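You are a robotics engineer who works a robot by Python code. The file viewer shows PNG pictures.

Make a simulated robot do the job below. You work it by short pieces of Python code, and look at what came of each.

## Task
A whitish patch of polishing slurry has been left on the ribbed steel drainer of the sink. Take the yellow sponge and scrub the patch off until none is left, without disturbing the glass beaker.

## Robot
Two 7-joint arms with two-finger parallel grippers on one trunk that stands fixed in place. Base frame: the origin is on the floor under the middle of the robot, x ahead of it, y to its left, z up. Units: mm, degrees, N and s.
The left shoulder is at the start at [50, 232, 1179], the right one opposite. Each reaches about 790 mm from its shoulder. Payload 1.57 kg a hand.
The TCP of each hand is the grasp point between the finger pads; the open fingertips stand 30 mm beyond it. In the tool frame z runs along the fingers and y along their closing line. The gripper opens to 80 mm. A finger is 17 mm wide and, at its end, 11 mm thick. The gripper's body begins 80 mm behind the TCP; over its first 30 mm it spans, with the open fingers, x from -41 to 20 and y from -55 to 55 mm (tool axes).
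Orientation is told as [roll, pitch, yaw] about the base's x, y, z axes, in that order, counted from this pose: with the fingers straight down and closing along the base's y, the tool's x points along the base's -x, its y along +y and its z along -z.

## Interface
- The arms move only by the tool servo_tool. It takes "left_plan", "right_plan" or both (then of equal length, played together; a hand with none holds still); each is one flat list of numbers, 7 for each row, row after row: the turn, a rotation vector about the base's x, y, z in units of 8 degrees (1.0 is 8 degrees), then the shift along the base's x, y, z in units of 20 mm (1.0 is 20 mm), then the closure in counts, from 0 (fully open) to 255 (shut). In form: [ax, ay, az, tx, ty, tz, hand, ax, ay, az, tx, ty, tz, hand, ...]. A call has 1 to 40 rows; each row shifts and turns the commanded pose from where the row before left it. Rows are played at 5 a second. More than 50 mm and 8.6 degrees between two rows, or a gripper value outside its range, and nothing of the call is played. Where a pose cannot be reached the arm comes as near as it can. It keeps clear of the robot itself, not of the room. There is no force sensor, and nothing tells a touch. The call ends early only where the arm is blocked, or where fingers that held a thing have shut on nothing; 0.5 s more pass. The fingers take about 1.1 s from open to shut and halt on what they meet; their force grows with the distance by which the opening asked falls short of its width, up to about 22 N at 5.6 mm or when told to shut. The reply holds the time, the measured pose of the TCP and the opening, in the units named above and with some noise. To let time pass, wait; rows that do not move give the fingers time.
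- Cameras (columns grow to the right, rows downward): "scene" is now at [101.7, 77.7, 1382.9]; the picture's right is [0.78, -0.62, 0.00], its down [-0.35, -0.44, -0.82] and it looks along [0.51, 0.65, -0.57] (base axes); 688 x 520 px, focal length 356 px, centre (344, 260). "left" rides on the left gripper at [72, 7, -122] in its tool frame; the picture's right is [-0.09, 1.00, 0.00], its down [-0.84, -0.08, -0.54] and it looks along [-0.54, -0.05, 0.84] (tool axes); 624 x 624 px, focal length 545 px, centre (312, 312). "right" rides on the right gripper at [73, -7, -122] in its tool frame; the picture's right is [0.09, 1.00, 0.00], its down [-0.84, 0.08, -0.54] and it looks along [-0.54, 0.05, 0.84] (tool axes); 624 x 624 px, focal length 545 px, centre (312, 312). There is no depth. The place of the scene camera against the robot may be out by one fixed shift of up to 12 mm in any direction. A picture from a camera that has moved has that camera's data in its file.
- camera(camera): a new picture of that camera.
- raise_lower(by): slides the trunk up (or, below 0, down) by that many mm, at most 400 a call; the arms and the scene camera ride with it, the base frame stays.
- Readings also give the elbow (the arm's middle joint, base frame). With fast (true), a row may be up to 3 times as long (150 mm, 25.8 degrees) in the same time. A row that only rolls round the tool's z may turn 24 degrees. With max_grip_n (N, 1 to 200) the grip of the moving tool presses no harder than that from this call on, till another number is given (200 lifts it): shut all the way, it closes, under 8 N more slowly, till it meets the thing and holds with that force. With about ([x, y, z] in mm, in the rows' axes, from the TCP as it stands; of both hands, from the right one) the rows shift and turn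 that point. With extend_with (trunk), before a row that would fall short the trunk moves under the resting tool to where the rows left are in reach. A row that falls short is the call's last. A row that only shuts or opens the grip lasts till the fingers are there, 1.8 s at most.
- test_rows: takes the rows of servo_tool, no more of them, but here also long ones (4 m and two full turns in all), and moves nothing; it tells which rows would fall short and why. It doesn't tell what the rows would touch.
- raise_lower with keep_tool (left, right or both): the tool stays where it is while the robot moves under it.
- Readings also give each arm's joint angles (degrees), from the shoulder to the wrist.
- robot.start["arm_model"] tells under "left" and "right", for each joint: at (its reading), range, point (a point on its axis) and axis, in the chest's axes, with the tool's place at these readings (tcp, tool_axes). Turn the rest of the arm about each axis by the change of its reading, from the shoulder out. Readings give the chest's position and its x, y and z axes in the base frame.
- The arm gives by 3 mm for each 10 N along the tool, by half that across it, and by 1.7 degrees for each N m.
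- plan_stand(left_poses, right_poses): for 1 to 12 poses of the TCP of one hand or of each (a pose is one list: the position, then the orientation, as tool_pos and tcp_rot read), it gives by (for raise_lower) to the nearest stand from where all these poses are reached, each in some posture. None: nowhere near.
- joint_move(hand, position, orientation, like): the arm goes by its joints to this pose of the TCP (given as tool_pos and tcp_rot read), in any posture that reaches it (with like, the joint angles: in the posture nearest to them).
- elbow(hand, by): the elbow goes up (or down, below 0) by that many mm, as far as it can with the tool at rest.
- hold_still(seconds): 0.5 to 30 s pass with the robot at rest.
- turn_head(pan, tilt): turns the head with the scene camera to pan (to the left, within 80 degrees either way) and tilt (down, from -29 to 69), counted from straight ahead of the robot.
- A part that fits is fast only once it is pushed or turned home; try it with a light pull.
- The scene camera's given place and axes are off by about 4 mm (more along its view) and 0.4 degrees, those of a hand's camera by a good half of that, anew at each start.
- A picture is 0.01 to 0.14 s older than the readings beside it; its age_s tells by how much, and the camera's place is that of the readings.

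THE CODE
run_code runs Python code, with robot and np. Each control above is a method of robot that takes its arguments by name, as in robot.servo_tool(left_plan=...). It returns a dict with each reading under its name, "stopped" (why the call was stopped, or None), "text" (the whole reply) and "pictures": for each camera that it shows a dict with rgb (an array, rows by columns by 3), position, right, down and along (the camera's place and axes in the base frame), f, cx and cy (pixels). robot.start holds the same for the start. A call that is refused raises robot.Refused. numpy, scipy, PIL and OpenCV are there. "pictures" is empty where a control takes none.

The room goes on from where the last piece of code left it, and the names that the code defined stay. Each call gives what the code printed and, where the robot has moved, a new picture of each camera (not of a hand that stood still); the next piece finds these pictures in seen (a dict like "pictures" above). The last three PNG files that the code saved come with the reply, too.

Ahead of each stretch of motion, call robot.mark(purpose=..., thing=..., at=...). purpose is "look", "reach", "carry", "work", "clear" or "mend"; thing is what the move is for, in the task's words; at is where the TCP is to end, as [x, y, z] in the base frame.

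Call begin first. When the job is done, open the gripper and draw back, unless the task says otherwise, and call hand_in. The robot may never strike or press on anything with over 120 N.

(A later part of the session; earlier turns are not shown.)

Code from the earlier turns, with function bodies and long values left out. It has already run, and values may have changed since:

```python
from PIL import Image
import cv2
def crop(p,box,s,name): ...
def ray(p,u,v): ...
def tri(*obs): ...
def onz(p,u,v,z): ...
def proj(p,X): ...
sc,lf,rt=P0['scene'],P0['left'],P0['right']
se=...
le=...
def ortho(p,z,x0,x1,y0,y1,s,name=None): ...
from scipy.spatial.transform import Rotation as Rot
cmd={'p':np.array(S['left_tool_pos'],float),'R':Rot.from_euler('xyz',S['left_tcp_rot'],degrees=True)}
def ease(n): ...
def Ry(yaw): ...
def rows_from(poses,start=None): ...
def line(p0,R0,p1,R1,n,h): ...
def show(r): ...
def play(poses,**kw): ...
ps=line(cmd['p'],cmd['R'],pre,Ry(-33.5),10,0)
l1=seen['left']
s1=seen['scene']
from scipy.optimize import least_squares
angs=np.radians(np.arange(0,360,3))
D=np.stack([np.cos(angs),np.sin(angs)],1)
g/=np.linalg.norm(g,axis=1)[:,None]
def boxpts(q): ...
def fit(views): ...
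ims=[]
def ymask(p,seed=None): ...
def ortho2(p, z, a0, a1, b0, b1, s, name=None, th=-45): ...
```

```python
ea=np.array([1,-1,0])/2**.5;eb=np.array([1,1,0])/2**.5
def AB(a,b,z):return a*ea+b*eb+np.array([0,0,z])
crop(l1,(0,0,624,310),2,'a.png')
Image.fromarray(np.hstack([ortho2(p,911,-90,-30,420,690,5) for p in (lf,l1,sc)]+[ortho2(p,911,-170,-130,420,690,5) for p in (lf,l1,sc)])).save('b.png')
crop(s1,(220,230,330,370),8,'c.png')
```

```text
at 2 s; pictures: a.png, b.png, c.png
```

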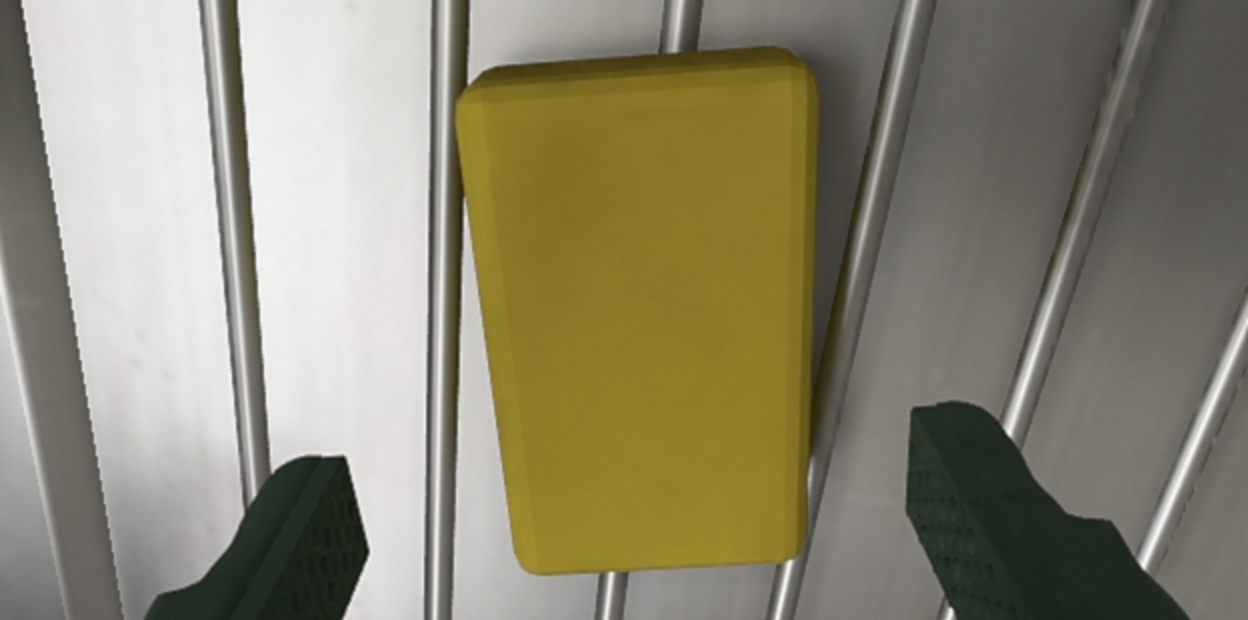

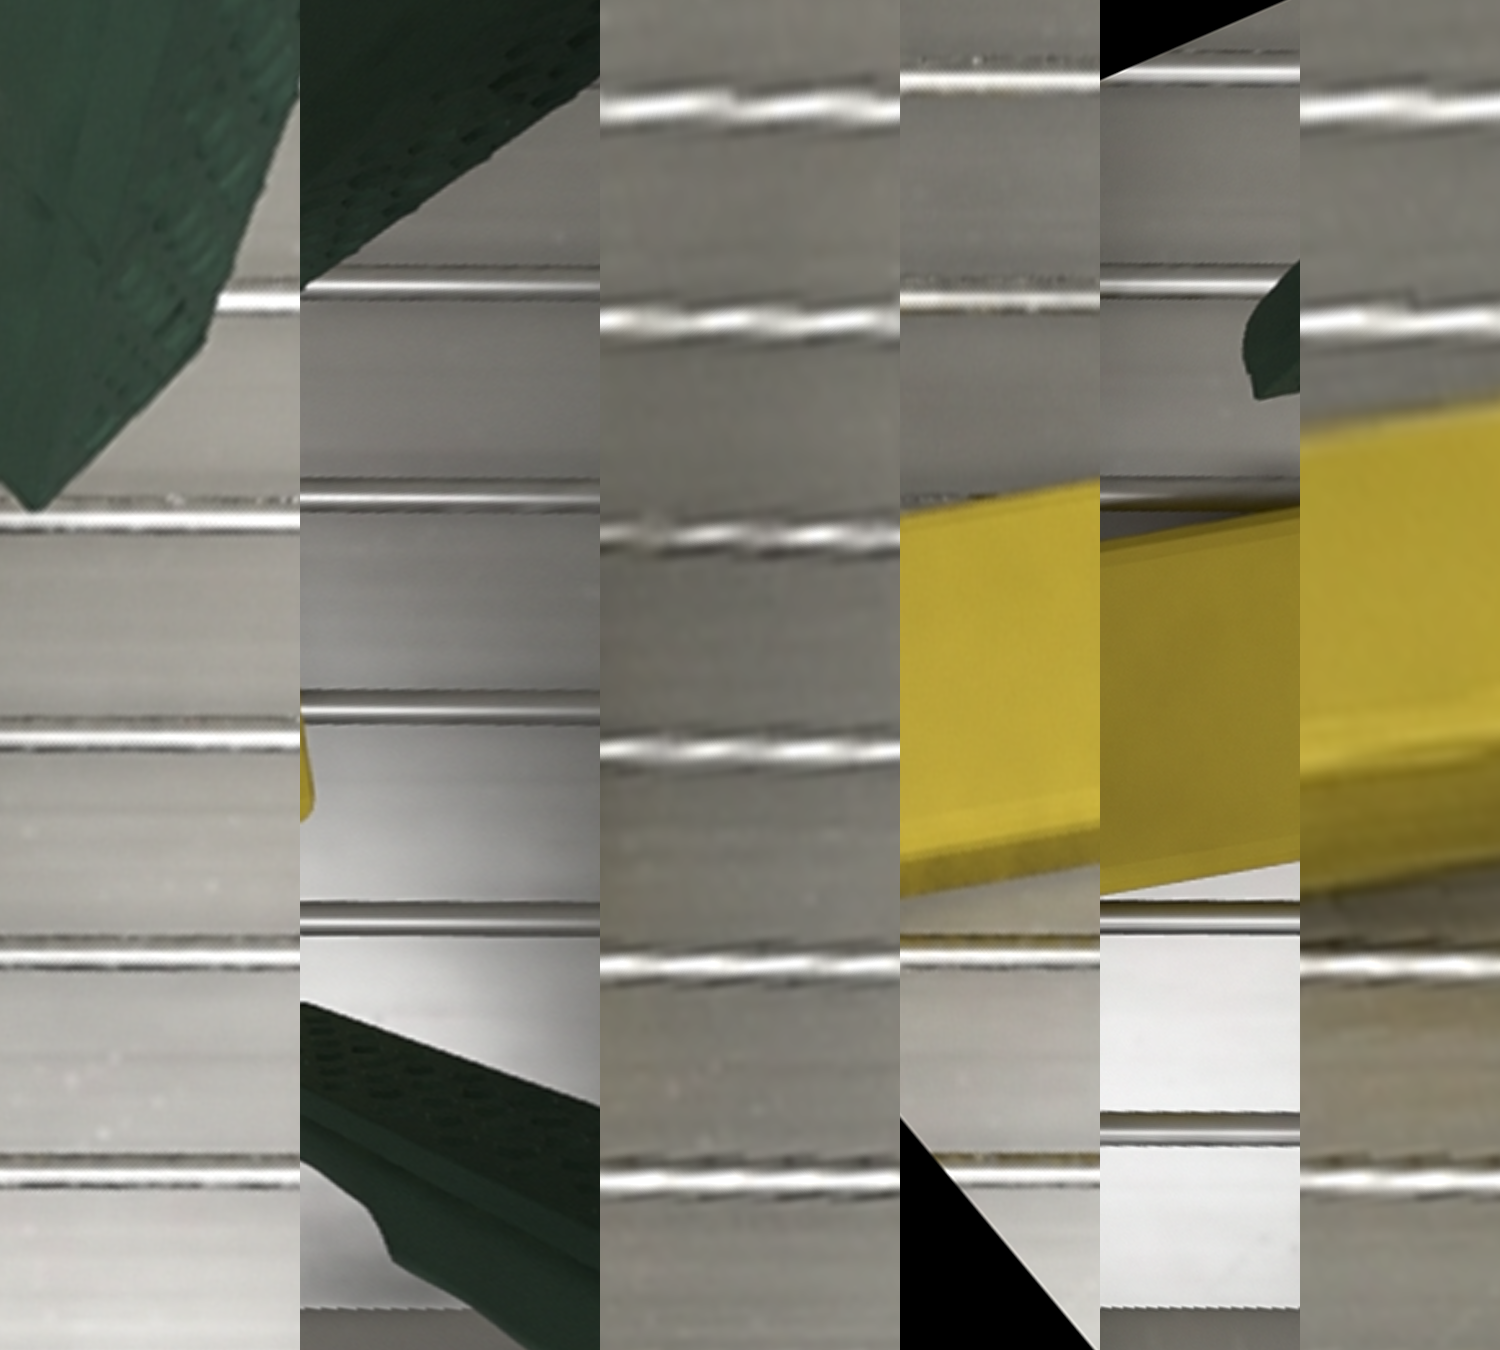

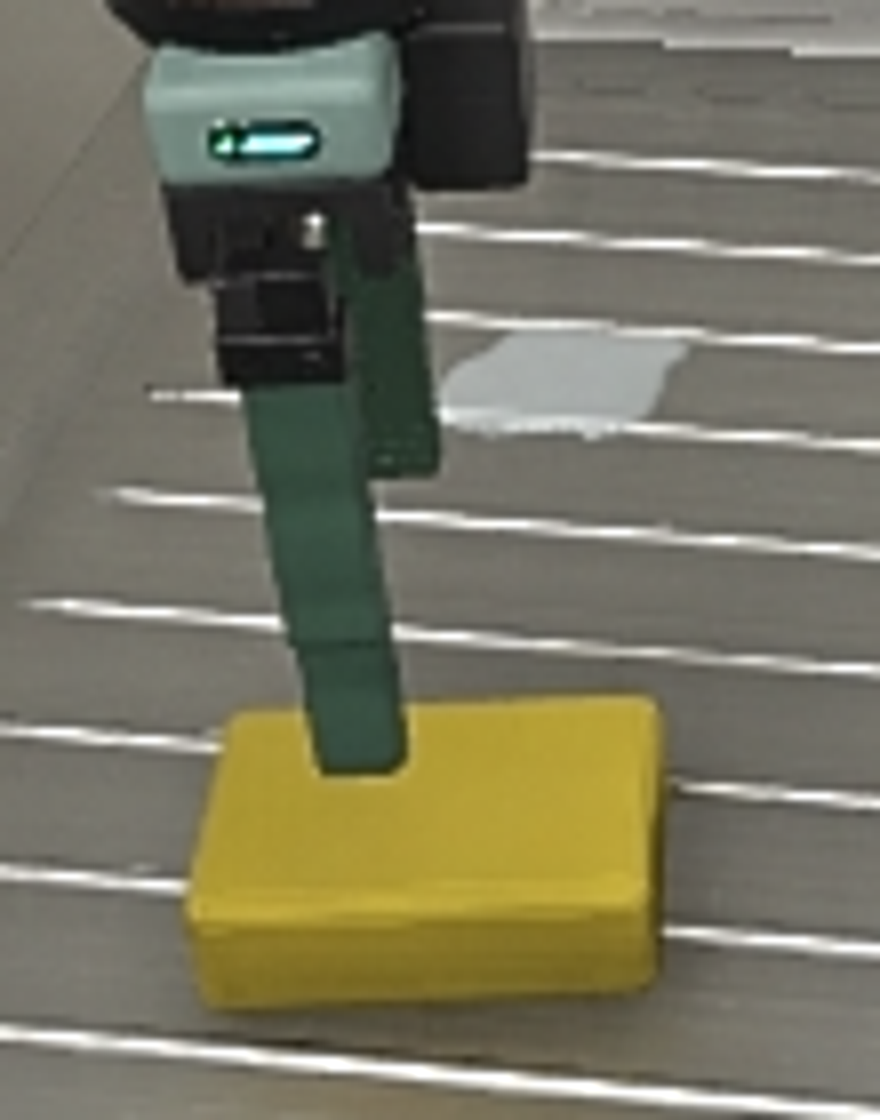

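```python
def ribobs(p,alist,blist,z=911,off=0):
    out=[]
    for a in alist:
        for k,b in blist:
            im=ortho2(p,z,a-8,a+8,b-7,b+7,5).astype(float)
            if im.min()<25 or np.abs(im[...,0]-im[...,2]).max()>70 or (im[...,1]-im[...,0]).max()>14: continue
            pr=im.mean((1,2));i=pr.argmax()
            if pr[i]-np.median(pr)<25 or i<8 or i>61: continue
            w=np.clip(pr-(pr[i]-20),0,None);w[:max(0,i-9)]=0;w[i+10:]=0
            bb=b+7-(w@np.arange(len(pr)))/w.sum()/5+off
            out.append((k,*proj(p,AB(a,bb,z))))
    return np.array(out)
o_lf=ribobs(lf,range(-230,160,25),[(k,454.5+43.9*k) for k in range(10)],off=1.0)
o_l1=ribobs(l1,range(-205,60,20),[(k,464+42.2*k) for k in range(7)],off=.6)
o_sc=ribobs(sc,range(-250,160,25),[(k,454+42.9*k) for k in range(10)],off=1.0)
o_rt=ribobs(rt,range(0,170,15),[(k,454+43.5*k) for k in range(8)],off=1.0)
print(len(o_lf),len(o_l1),len(o_sc),len(o_rt))
def adj(p,e):
    M=np.stack([p['right'],p['down'],p['along']],1);M2=M@Rot.from_rotvec(np.radians(e[3:6])).as_matrix()
    q=dict(p);q['position']=p['position']+M@e[:3];q['right'],q['down'],q['along']=M2.T;return q
def onzv(p,uv,z):
    d=p['along']+np.outer(uv[:,0]-p['cx'],p['right'])/p['f']+np.outer(uv[:,1]-p['cy'],p['down'])/p['f']
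    return p['position']+d*((z-p['position'][2])/d[:,2])[:,None]
gg=[np.array(v,float) for v in [(1,0,0),(0,1,0),(0,0,1),(1,1,0),(1,0,1),(0,1,1),(1,1,1)]];gg=np.array([v/np.linalg.norm(v) for v in gg])
sg=np.array([[i,j,k] for i in(-1,1) for j in(-1,1) for k in(-1,1)])
def boxloc(L,W,H,rr):return np.concatenate([s*(np.array([L,W,H])/2-rr+gg*rr) for s in sg])
def boxpts(q):return Ry(q[3]).apply(boxloc(*q[4:8]))+q[:3]
sups=[(ymask(p,sd)@D.T).max(0)+.5 for p,sd in [(lf,(500,100)),(l1,(320,150)),(sc,(275,335))]]
R1=Rot.from_euler('xyz',[-0.2,0.1,-33.5],degrees=True);T1=np.array([279.5,492.4,1019.3])
def res(q,parts=False):
    box=q[:8];z,b0,pitch,th,aend=q[8:13];eh=q[13:19];es=q[19:25];e0=q[25:31];e1=q[31:37]
    cams=[adj(lf,eh+e0),adj(l1,eh+e1),adj(sc,es)];out=[]
    for c,s in zip(cams,sups):out.append(((proj(c,boxpts(box))@D.T).max(0)-s)/2.5)
    n=np.array([np.cos(np.radians(th)),np.sin(np.radians(th)),0]);m=np.array([n[1],-n[0],0])
    for c,o in zip(cams,[o_lf,o_l1,o_sc]):out.append((onzv(c,o[:,1:],z)@n-b0-pitch*o[:,0])/1.0)
    ends=np.array([m*aend+n*(b0+pitch*k)+[0,0,z] for k in range(10)])
    out.append((proj(cams[2],ends)-np.array(se)).ravel()/2);out.append((proj(cams[0],ends[1:])-np.array(le)).ravel()/2)
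    tips=R1.apply([[0,40,30],[0,-47,30]])+T1
    out.append((proj(cams[2],tips)-np.array([[220+397/8,230+477/8],[220+360/8,230+774/8]])).ravel()/1.2)
    out+= [eh/[2,2,3,.25,.25,.25],es/[7,7,8,.4,.4,.4],e0/[.6,.6,.6,.1,.1,.1],e1/[.6,.6,.6,.1,.1,.1]]
    return out if parts else np.concatenate(out)
o=least_squares(res,[280,494,920,-35,98,64,30,4,900,457,45,45,180]+[0]*24,loss='soft_l1')
np.set_printoptions(suppress=True,linewidth=160)
sd=np.sqrt(np.diag(np.linalg.inv(o.jac.T@o.jac)))
print(o.x[:13].round(1),sd[:13].round(1),o.x[13:].reshape(4,6).round(2),sep='\n');print([np.sqrt(np.mean(x**2)).round(2) for x in res(o.x,True)])
Q=o.x
# finger tip corners in the hand camera
print(proj(l1,R1.apply([[8.5,40,30],[-8.5,40,30],[8.5,-40,30],[-8.5,-40,30]])+T1))
```

```text
88 24 154 0
[285.1 496.4 966.5 -35.1 100.6  67.4  40.4  10.7 946.3 464.5  44.3  44.9 188.7]
[1.7 2.2 8.  0.4 1.1 1.2 2.5 1.3 8.  2.3 0.3 0.2 3.7]
[[  4.02  28.22 -31.37   0.04   0.01  -0.  ]
 [  2.31 -39.58 -29.12   0.08   0.25  -0.03]
 [  0.18   0.03   0.35   0.04  -0.    -0.01]
 [ -0.01   0.16  -0.59  -0.03   0.     0.01]]
[np.float64(0.3), np.float64(2.39), np.float64(0.19), np.float64(0.15), np.float64(2.4), np.float64(0.35), np.float64(0.2), np.float64(0.34), np.float64(1.92), np.float64(7.22), np.float64(2.76), np.float64(0.31), np.float64(0.44)]
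[[504.03154092 384.22762377]
 [512.26976698 319.41591272]
 [142.85701102 410.36888399]
 [121.38536897 349.95098075]]
at 2 s; pictures: none, as the robot has not moved
```

```python
def ymask(p,seed=None,k=9):
    hsv=cv2.cvtColor(np.asarray(p['rgb']).astype(np.uint8),cv2.COLOR_RGB2HSV)
    m=((hsv[...,0]>18)&(hsv[...,0]<35)&(hsv[...,1]>130)&(hsv[...,2]>30)).astype(np.uint8)
    m=cv2.morphologyEx(m,cv2.MORPH_OPEN,cv2.getStructuringElement(cv2.MORPH_ELLIPSE,(k,k)))
    cs=cv2.findContours(m,cv2.RETR_EXTERNAL,cv2.CHAIN_APPROX_NONE)[0]
    c=max(cs,key=cv2.contourArea) if seed is None else max(cs,key=lambda c:cv2.pointPolygonTest(c,seed,True))
    return c[:,0,:].astype(float)+.5
sups=[(ymask(p,sd,k)@D.T).max(0)+.5 for p,sd,k in [(lf,(500,100),5),(l1,(320,150),13),(sc,(275,335),3)]]
R1=Rot.from_euler('xyz',[-0.2,0.1,-33.5],degrees=True)*Rot.from_euler('y',180,degrees=True)
o=least_squares(res,[280,494,920,-35,98,64,30,4,900,457,45,45,180]+[0]*24,loss='soft_l1')
sd=np.sqrt(np.diag(np.linalg.inv(o.jac.T@o.jac)))
print(o.x[:13].round(1),sd[:13].round(1),o.x[13:].reshape(4,6).round(2),sep='\n');print([float(np.sqrt(np.mean(x**2)).round(2)) for x in res(o.x,True)])
Q=o.x
print(proj(l1,R1.apply([[8.5,40,30],[-8.5,40,30],[8.5,-40,30],[-8.5,-40,30]])+T1))
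print(proj(adj(l1,Q[13:19]),R1.apply([[8.5,40,30],[-8.5,40,30],[8.5,-40,30],[-8.5,-40,30]])+T1))
```

```text
[283.2 493.6 914.7 -34.9 100.   65.9  33.2   6.5 896.4 458.8  44.9  44.9 194.9]
[1.3 1.5 2.5 0.3 0.9 0.8 1.8 0.9 2.6 1.5 0.3 0.2 3.4]
[[ -0.11   1.09   3.41   0.01  -0.13  -0.04]
 [  5.04   2.68 -13.09   0.12   0.23  -0.05]
 [ -0.05   0.02   0.26   0.02  -0.03   0.  ]
 [  0.04   0.07  -0.16  -0.01   0.01  -0.01]]
[0.14, 0.24, 0.12, 0.12, 2.15, 0.35, 0.2, 0.34, 0.66, 0.56, 0.79, 0.22, 0.14]
[[448.64958266 205.46921989]
 [446.34395715 257.16791678]
 [179.67782893 229.35584015]
 [191.77917638 278.59653867]]
[[453.40016801 199.47697968]
 [450.81796346 252.61027381]
 [178.59726999 223.92327613]
 [191.0217177  274.43109867]]
at 2 s; pictures: none, as the robot has not moved
```

```python
cmd['p']=cmd['p']+np.array([1.2,0.3,-0.5])
G=np.array([283.2,493.6,938.])
robot.mark(purpose="reach",thing="yellow sponge",at=G.tolist())
ps=line(cmd['p'],cmd['R'],G,Ry(-35),6,0)+[(G,Ry(-35),255)]
r=play(ps)
```

```text
{'stopped': None, 'clock': 5.9, 'left_tool_pos': [284.0, 493.7, 939.6], 'left_tcp_rot': [-0.2, 0.0, -34.9], 'left_width': 23.3, 'left_elbow': [15.3, 517.4, 1244.1], 'left_joint angles': [37.1, 107.1, -54.4, 113.0, 97.0, -70.2, -25.6], 'chest position': [0.1, -0.7, 1179.6]}
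cmd [283.2 493.6 938. ]
at 6 s; pictures: scene, left
```

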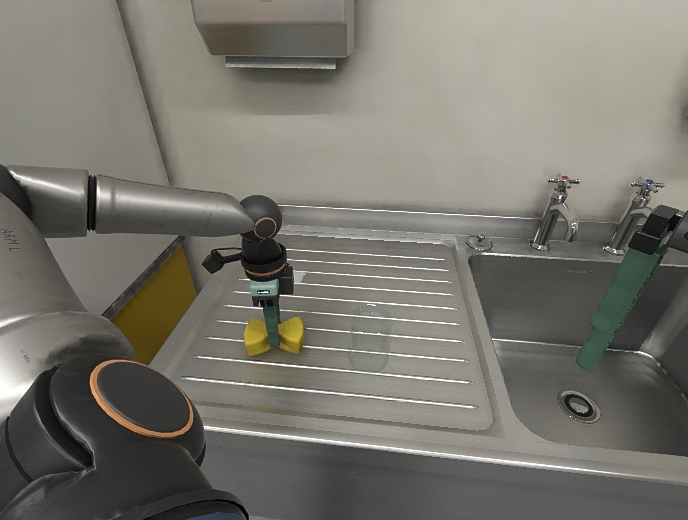

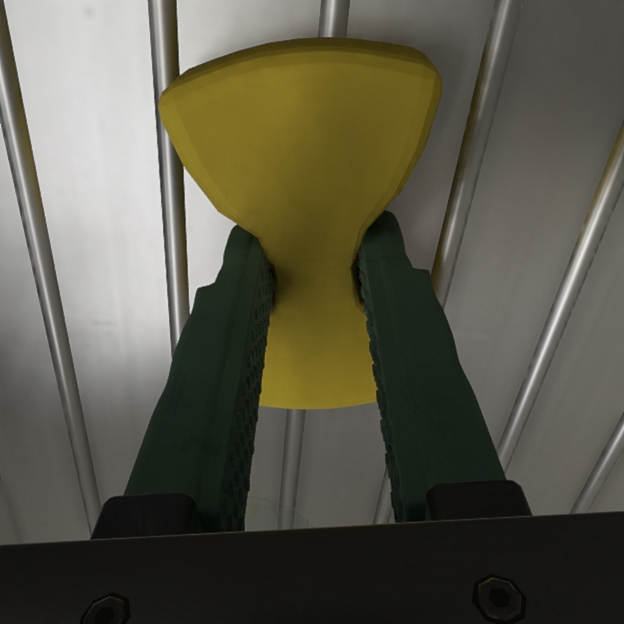

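```python
l2=seen['left'];s2=seen['scene']
crop(s2,(225,290,325,370),10,'a.png')
eh=Q[13:19];es=Q[19:25]
Image.fromarray(np.hstack([ortho2(adj(p,eh),896.4,-230,-110,470,680,4) for p in (lf,l1,l2)])).save('b.png')
ortho2(adj(sc,es),896.4,-280,-80,660,830,5,'c.png');
```

```text
at 6 s; pictures: a.png, b.png, c.png
```

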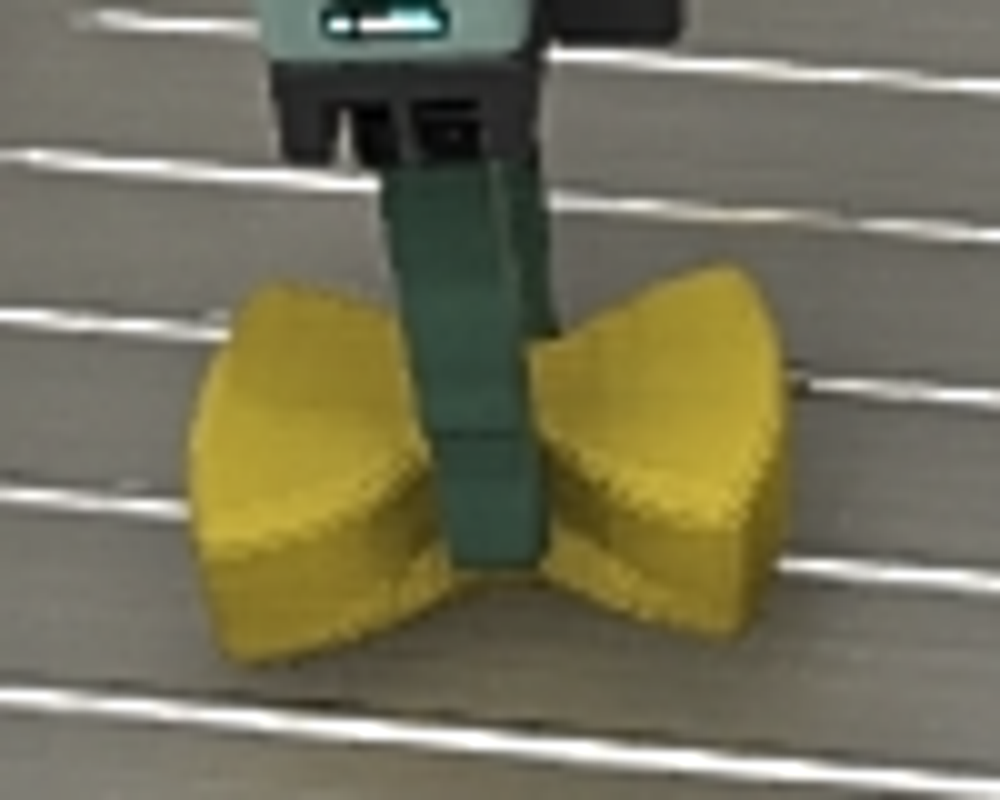

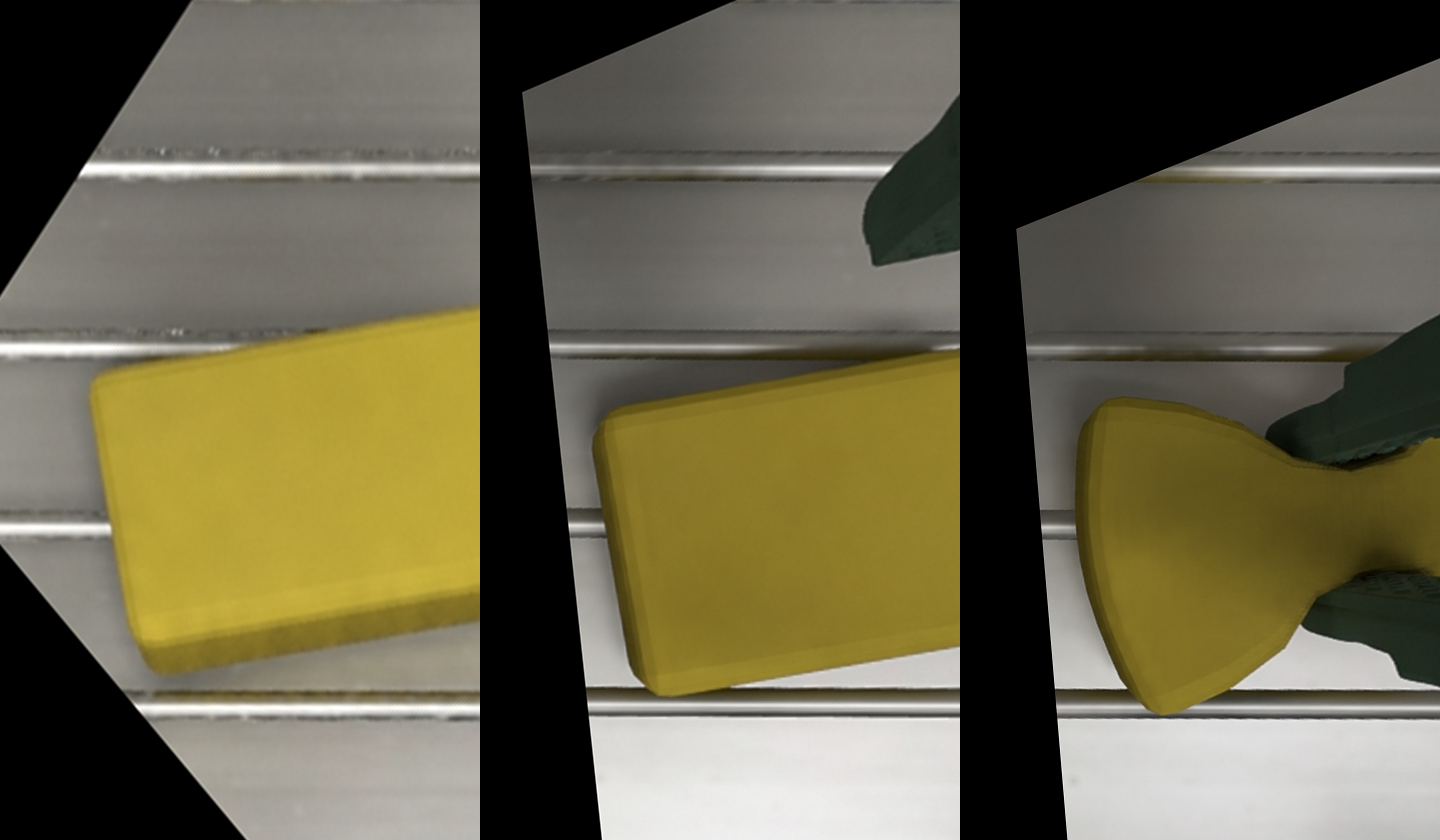

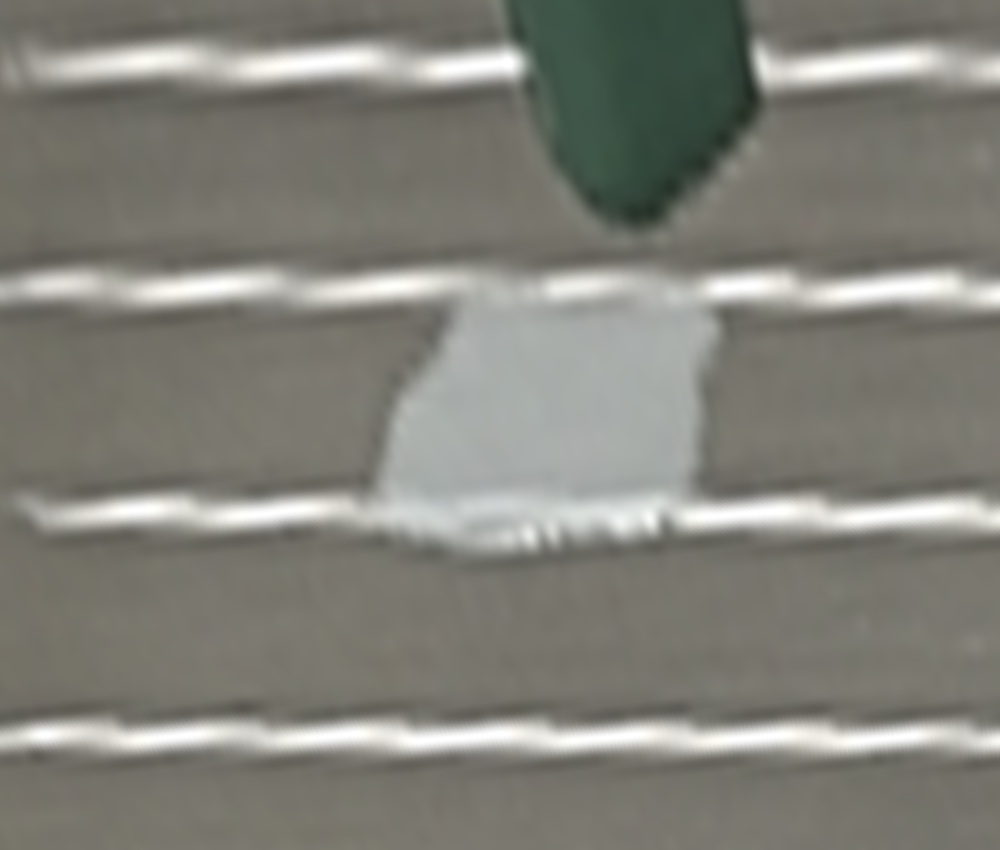

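```python
print(l2['position'])
def arc(p0,R0,p1,R1,h,n,grip=255):
    p0=np.asarray(p0,float);p1=np.asarray(p1,float);rv=(R1*R0.inv()).as_rotvec();out=[]
    for t in ease(n):
        s=3*t*t-2*t**3
        out.append((p0+(p1-p0)*s+np.array([0,0,h*4*t*(1-t)]),Rot.from_rotvec(rv*s)*R0,grip))
    return out
W0=AB(-140,747,933.5)
robot.mark(purpose="carry",thing="yellow sponge",at=W0.round(1).tolist())
r=play(arc(cmd['p'],cmd['R'],W0,Ry(-45),40,12))
print(r['pictures'].keys(), r['pictures']['left']['position'] if 'left' in r['pictures'] else None)
```

```text
[ 227.9  540.  1060.7]
{'stopped': None, 'clock': 8.8, 'left_tool_pos': [429.6, 626.3, 935.9], 'left_tcp_rot': [0.1, -0.1, -44.9], 'left_width': 22.6, 'left_elbow': [182.0, 490.5, 1120.3], 'left_joint angles': [59.0, 63.6, -38.1, 46.0, 64.0, -97.0, -70.3], 'chest position': [-0.9, -0.6, 1180.3]}
cmd [429.2 627.2 933.5]
dict_keys([]) None
at 9 s; pictures: scene, left
```

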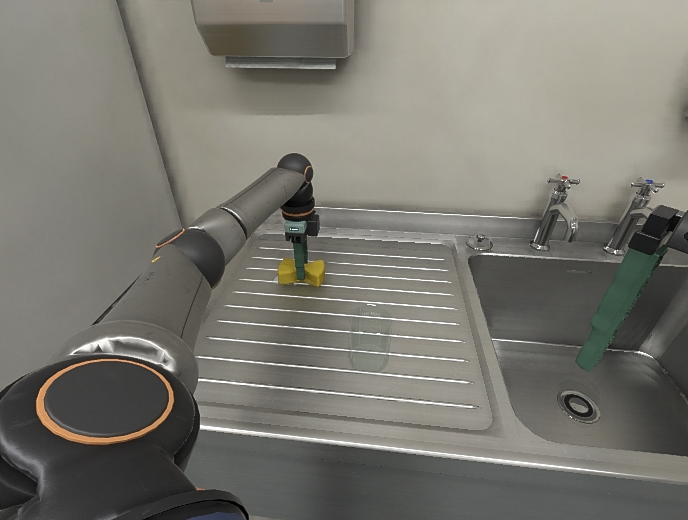

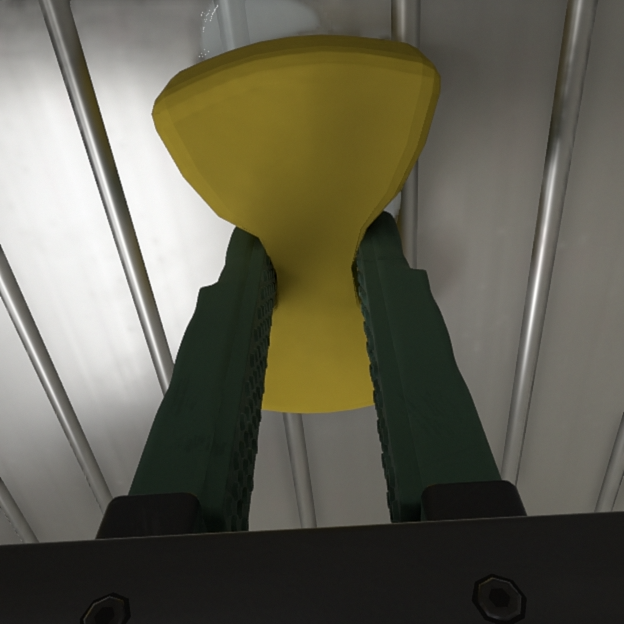

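```python
l3=seen['left'];s3=seen['scene'];print(l3['position'],s3['position'])
crop(s3,(255,235,345,305),11,'a.png')
ortho2(adj(l3,eh),896.4,-230,-60,670,830,6,'b.png')
crop(l3,(140,0,460,120),4,'c.png')
```

```text
[ 382.   681.9 1057.2] [ 101.    76.9 1384.1]
at 9 s; pictures: a.png, b.png, c.png
```

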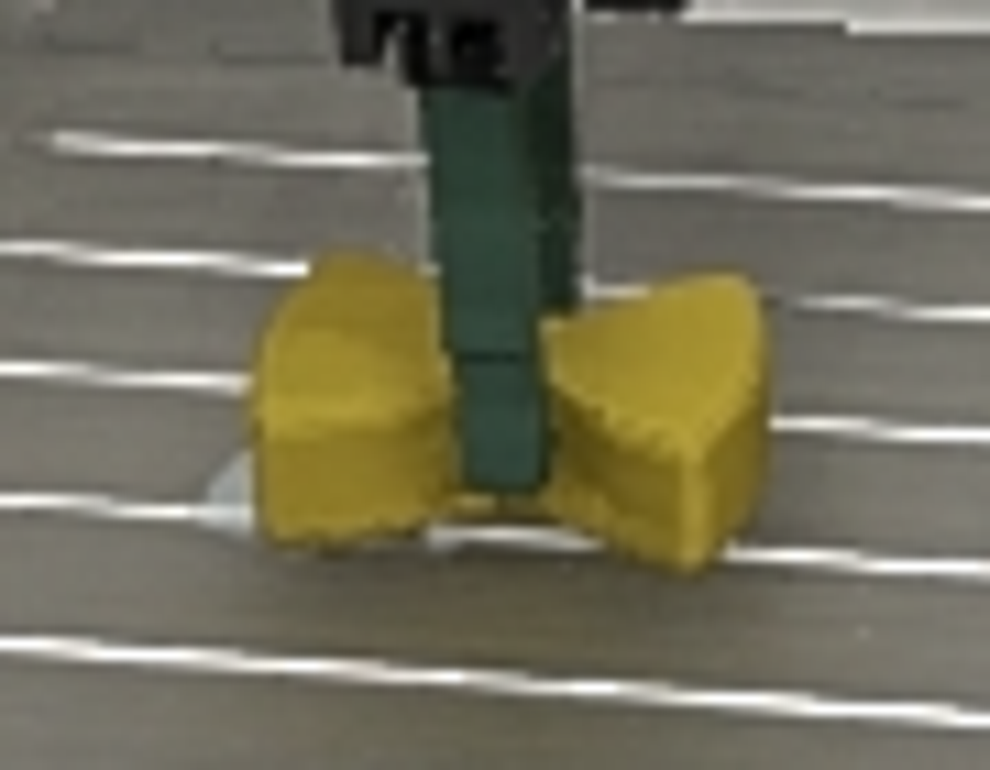

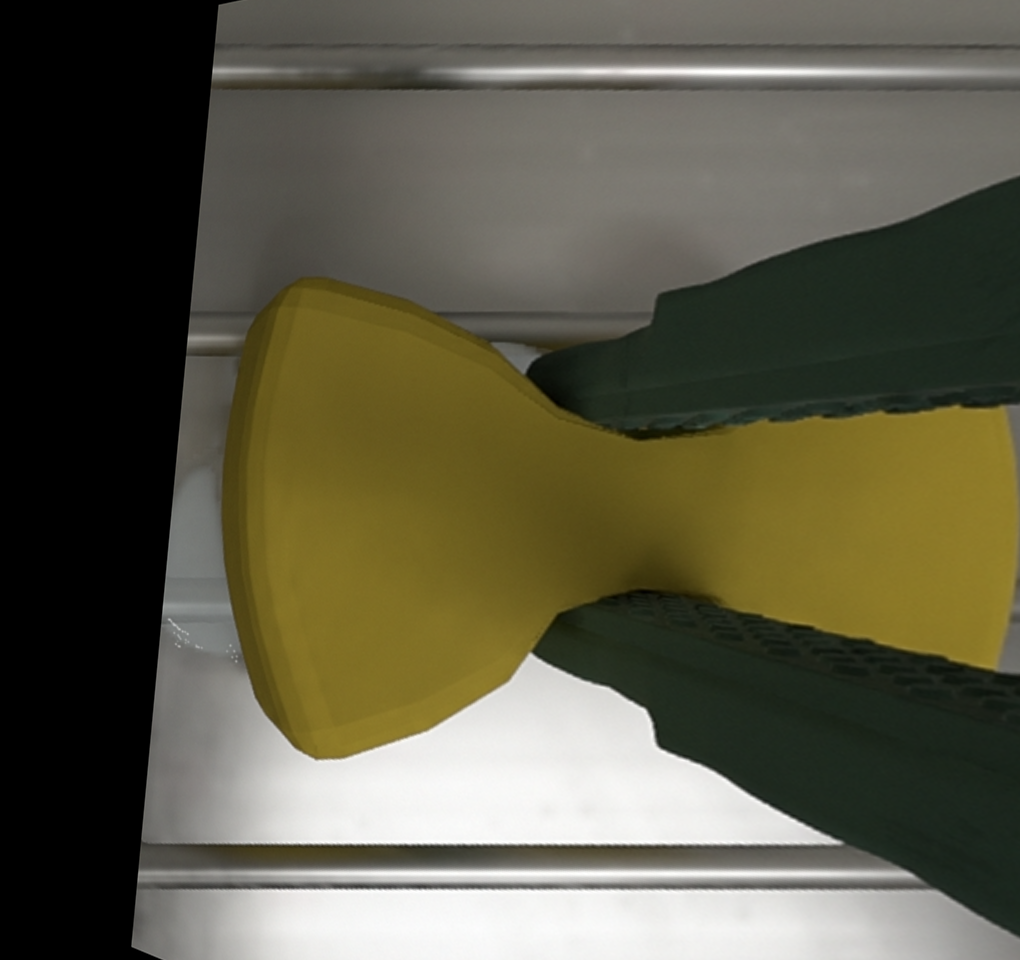

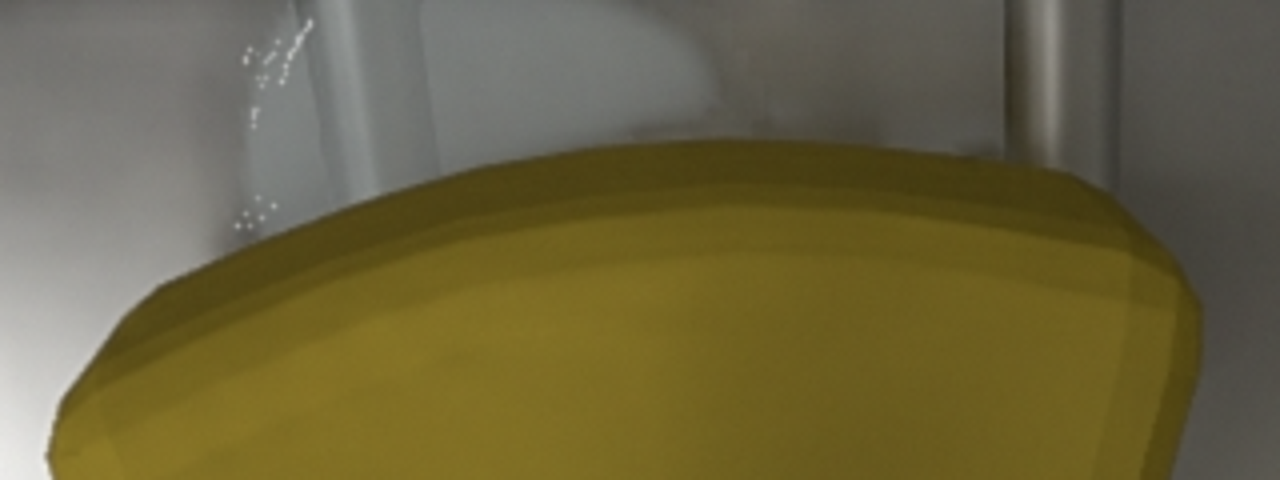

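```python
def strokes(pts,grip=255,yaw=-45):
    out=[];p=cmd['p'];R=cmd['R']
    for q,n in pts:
        out+=line(p,R,q,Ry(yaw),n,grip);p=q;R=Ry(yaw)
    return out
z=931
pts=[(AB(-205,742,z),4),(AB(-135,742,z),4),(AB(-205,747,z),4),(AB(-135,753,z),4),(AB(-205,753,z),4),(AB(-135,747,z),4),(AB(-205,742,z),4),(AB(-75,747,z),6)]
robot.mark(purpose="work",thing="patch of polishing slurry",at=pts[-1][0].round(1).tolist())
r=play(strokes(pts))
s4=robot.camera(camera='scene')['pictures']['scene'];crop(s4,(255,235,365,305),10,'a.png')
```

```text
{'stopped': None, 'clock': 16.1, 'left_tool_pos': [477.4, 580.8, 934.6], 'left_tcp_rot': [0.2, 0.3, -45.0], 'left_width': 23.0, 'left_elbow': [214.2, 467.7, 1114.4], 'left_joint angles': [63.9, 55.6, -40.0, 44.1, 59.4, -97.9, -64.9], 'chest position': [0.4, -1.0, 1177.8]}
cmd [475.2 581.2 931. ]
at 16 s; pictures: scene, left, a.png
```

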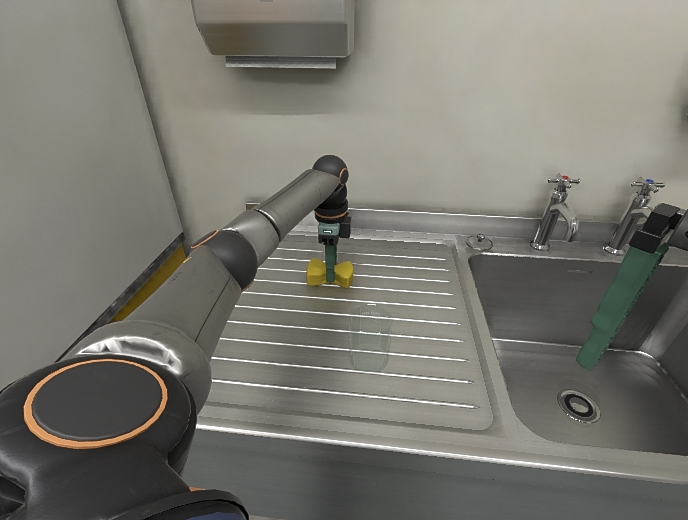

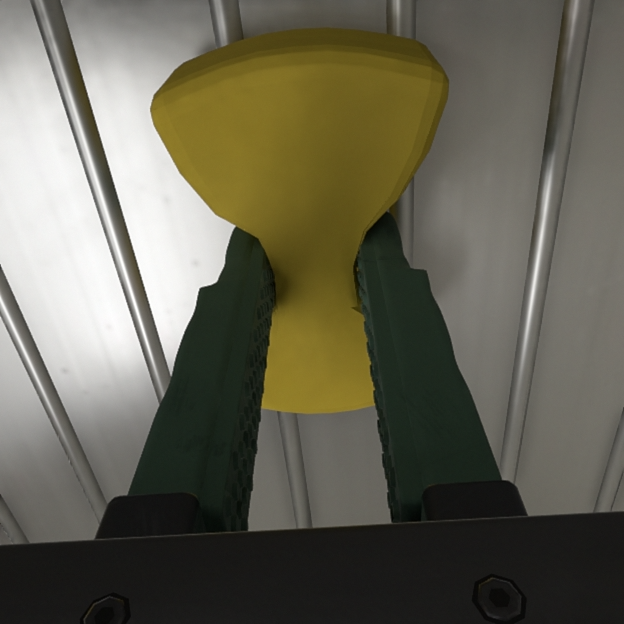

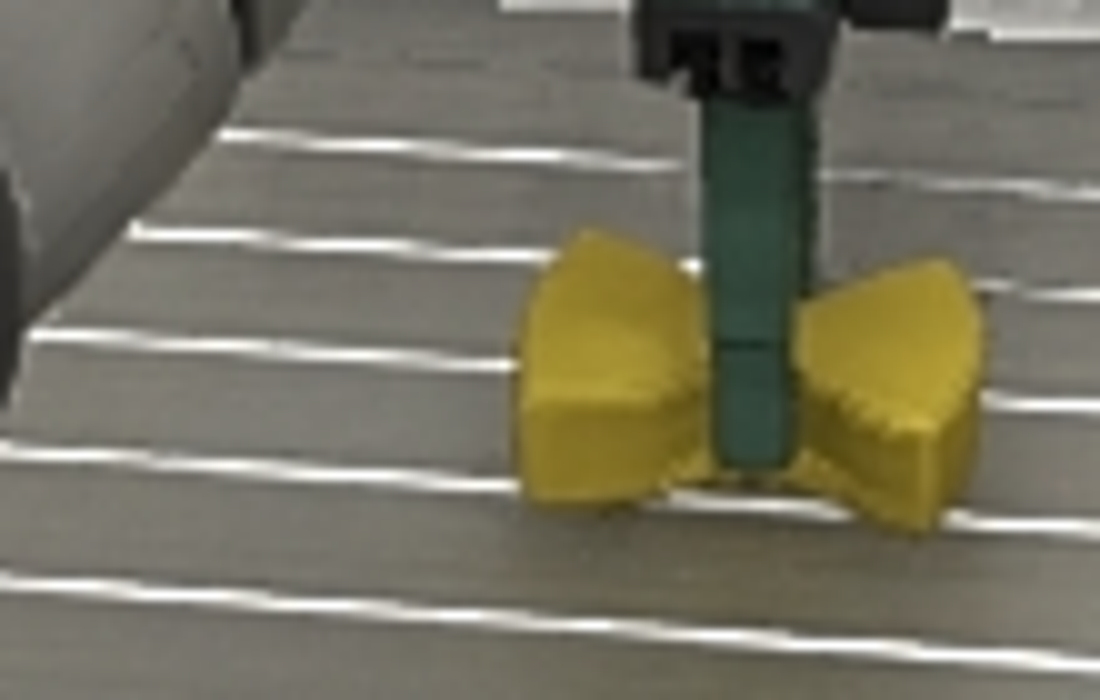

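```python
l4=seen['left']
fr=[robot.camera(camera='scene')['pictures']['scene'] for _ in range(6)]
sa=dict(fr[0]);sa['rgb']=np.mean([f['rgb'] for f in fr],0).round()
a=ortho2(adj(sa,es),896.4,-240,-100,690,810,5);b=ortho2(adj(sc,es),896.4,-240,-100,690,810,5)
Image.fromarray(np.clip((np.hstack([b,a]).astype(float)-80)*3,0,255).astype(np.uint8)).save('a.png')
def camat(p,yaw):
    dR=Ry(yaw+45);c=dict(l4);c['position']=p+dR.apply(l4['position']-np.array([477.4,580.8,934.6]))
    for k in('right','down','along'):c[k]=dR.apply(l4[k])
    return c
ims=[]
for a_,b_,z_,y_ in [(-155,700,1000,-35),(-160,690,1010,-35),(-165,710,985,-38)]:
    c=camat(AB(a_,b_,z_),y_);im=np.array(l4['rgb']).astype(np.uint8).copy()
    cv2.polylines(im,[proj(c,[AB(-205,720,896),AB(-136,720,896),AB(-136,775,896),AB(-192,775,896)]).astype(np.int32)],True,(255,0,0),2);ims.append(im)
Image.fromarray(np.hstack(ims)).save('b.png')
```

```text
at 16 s; pictures: a.png, b.png
```

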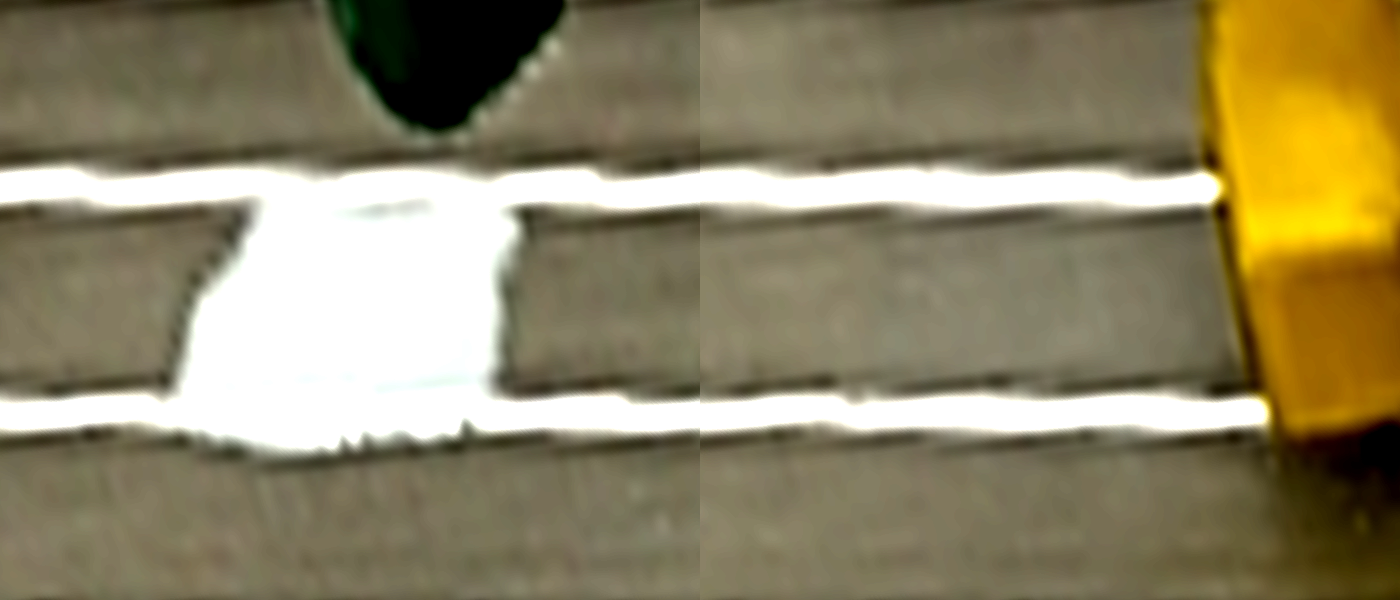

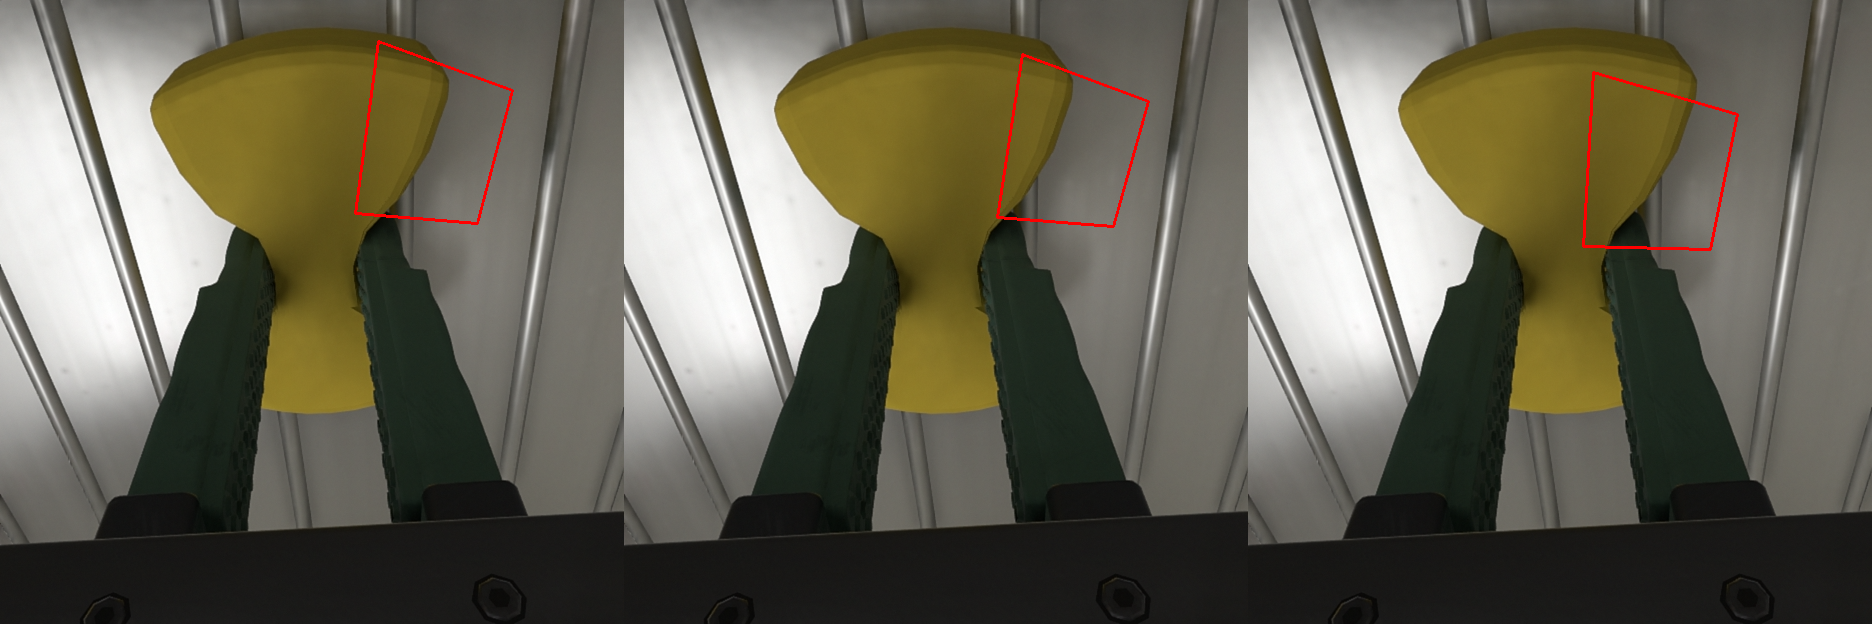

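```python
def avg(cam,n=8):
    fr=[robot.camera(camera=cam)['pictures'][cam] for _ in range(n)]
    s=dict(fr[0]);s['rgb']=np.mean([f['rgb'] for f in fr],0).astype(np.float32);return s
def orthof(p,z,a0,a1,b0,b1,s):
    A,B=np.meshgrid(np.arange(a0,a1,1/s),np.arange(b1,b0,-1/s))
    uv=proj(p,A[...,None]*ea+B[...,None]*eb+[0,0,z]).astype(np.float32)
    return cv2.remap(np.asarray(p['rgb']).astype(np.float32),uv[...,0]-.5,uv[...,1]-.5,cv2.INTER_LINEAR)
def blue(p,e,s=4):
    im=orthof(adj(p,e),896.4,-280,0,680,820,s);return np.clip((im[...,2]-im[...,0]+16)*12,0,255).astype(np.uint8),im
def prof(im,s=4):
    for bb in (795,752,707):
        row=im[int((820-bb-8)*s):int((820-bb+8)*s)].mean(0).reshape(-1,10*s,3).mean(1)
        print(bb,'B-R',(row[:,2]-row[:,0]).round(0).astype(int),'\n    G  ',row[:,1].round(0).astype(int))
sa=avg('scene');la=avg('left')
b0,i0=blue(sc,es);b1,i1=blue(sa,es);b2,i2=blue(la,eh)
prof(i0);prof(i1)
Image.fromarray(np.vstack([b0,b1,b2])).save('a.png')
```

```text
795 B-R [-12 -12 -11 -11 -11 -11 -11 -10 -11 -11 -11   1   7   3  -6 -12 -11 -10 -10 -11 -11 -11 -11 -11 -11 -11 -11 -11] 
    G   [110 110 111 112 114 115 114 113 114 114 114  94  74  73 104 119 116 116 117 119 119 120 121 121 120 121 123 123]
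752 B-R [-12 -12 -13 -12 -12 -12 -12 -10  -2   2   2   2   2   1  -9 -11 -11 -11 -11 -11 -11 -11 -11 -12 -11 -12 -12 -12] 
    G   [112 112 115 116 118 120 120 122 158 173 173 172 173 169 121 118 118 117 118 119 120 121 122 122 122 122 124 124]
707 B-R [-13 -13 -12 -12 -12 -12 -12 -12 -12 -11 -11 -11 -11 -11 -11 -11 -10 -10 -11 -11 -11 -10 -11 -12 -12 -12 -12 -12] 
    G   [114 115 117 119 119 120 120 120 119 118 117 117 117 118 118 118 119 119 120 121 120 119 120 120 121 122 123 125]
795 B-R [  -2   -4   -8  -11  -12  -12  -12  -11  -11  -11  -11  -11  -11  -14  -84 -107 -104  -97  -47    7  -31  -98 -106 -113 -112  -31  -11  -11] 
    G   [ 47  55  75 111 124 124 121 120 118 117 116 117 116 115 127 130 127 118  94  70  84 125 132 141 148 115 118 121]
752 B-R [ -1  -1  -4 -11 -12 -12 -12 -11 -10  -9  -9  -9 -10 -10 -32 -98 -97 -92 -81 -26   4 -51 -75 -91 -91 -37 -13 -13] 
    G   [ 43  41  53 125 123 124 124 123 123 123 123 122 121 117 112 120 113 108  96  76  70  74  85 107 110 102 114 121]
707 B-R [ -5  -3 -17 -16 -12 -12 -12 -12 -12 -11 -11 -12 -12 -13 -14 -17 -19 -20 -21 -24 -26 -25 -24 -21 -20 -19 -17 -16] 
    G   [ 53  34  61 118 123 121 121 121 120 119 118 117 117 115 112 103  93  88  90  92  91  91  92  91  96 104 115 123]
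at 16 s; pictures: a.png
```

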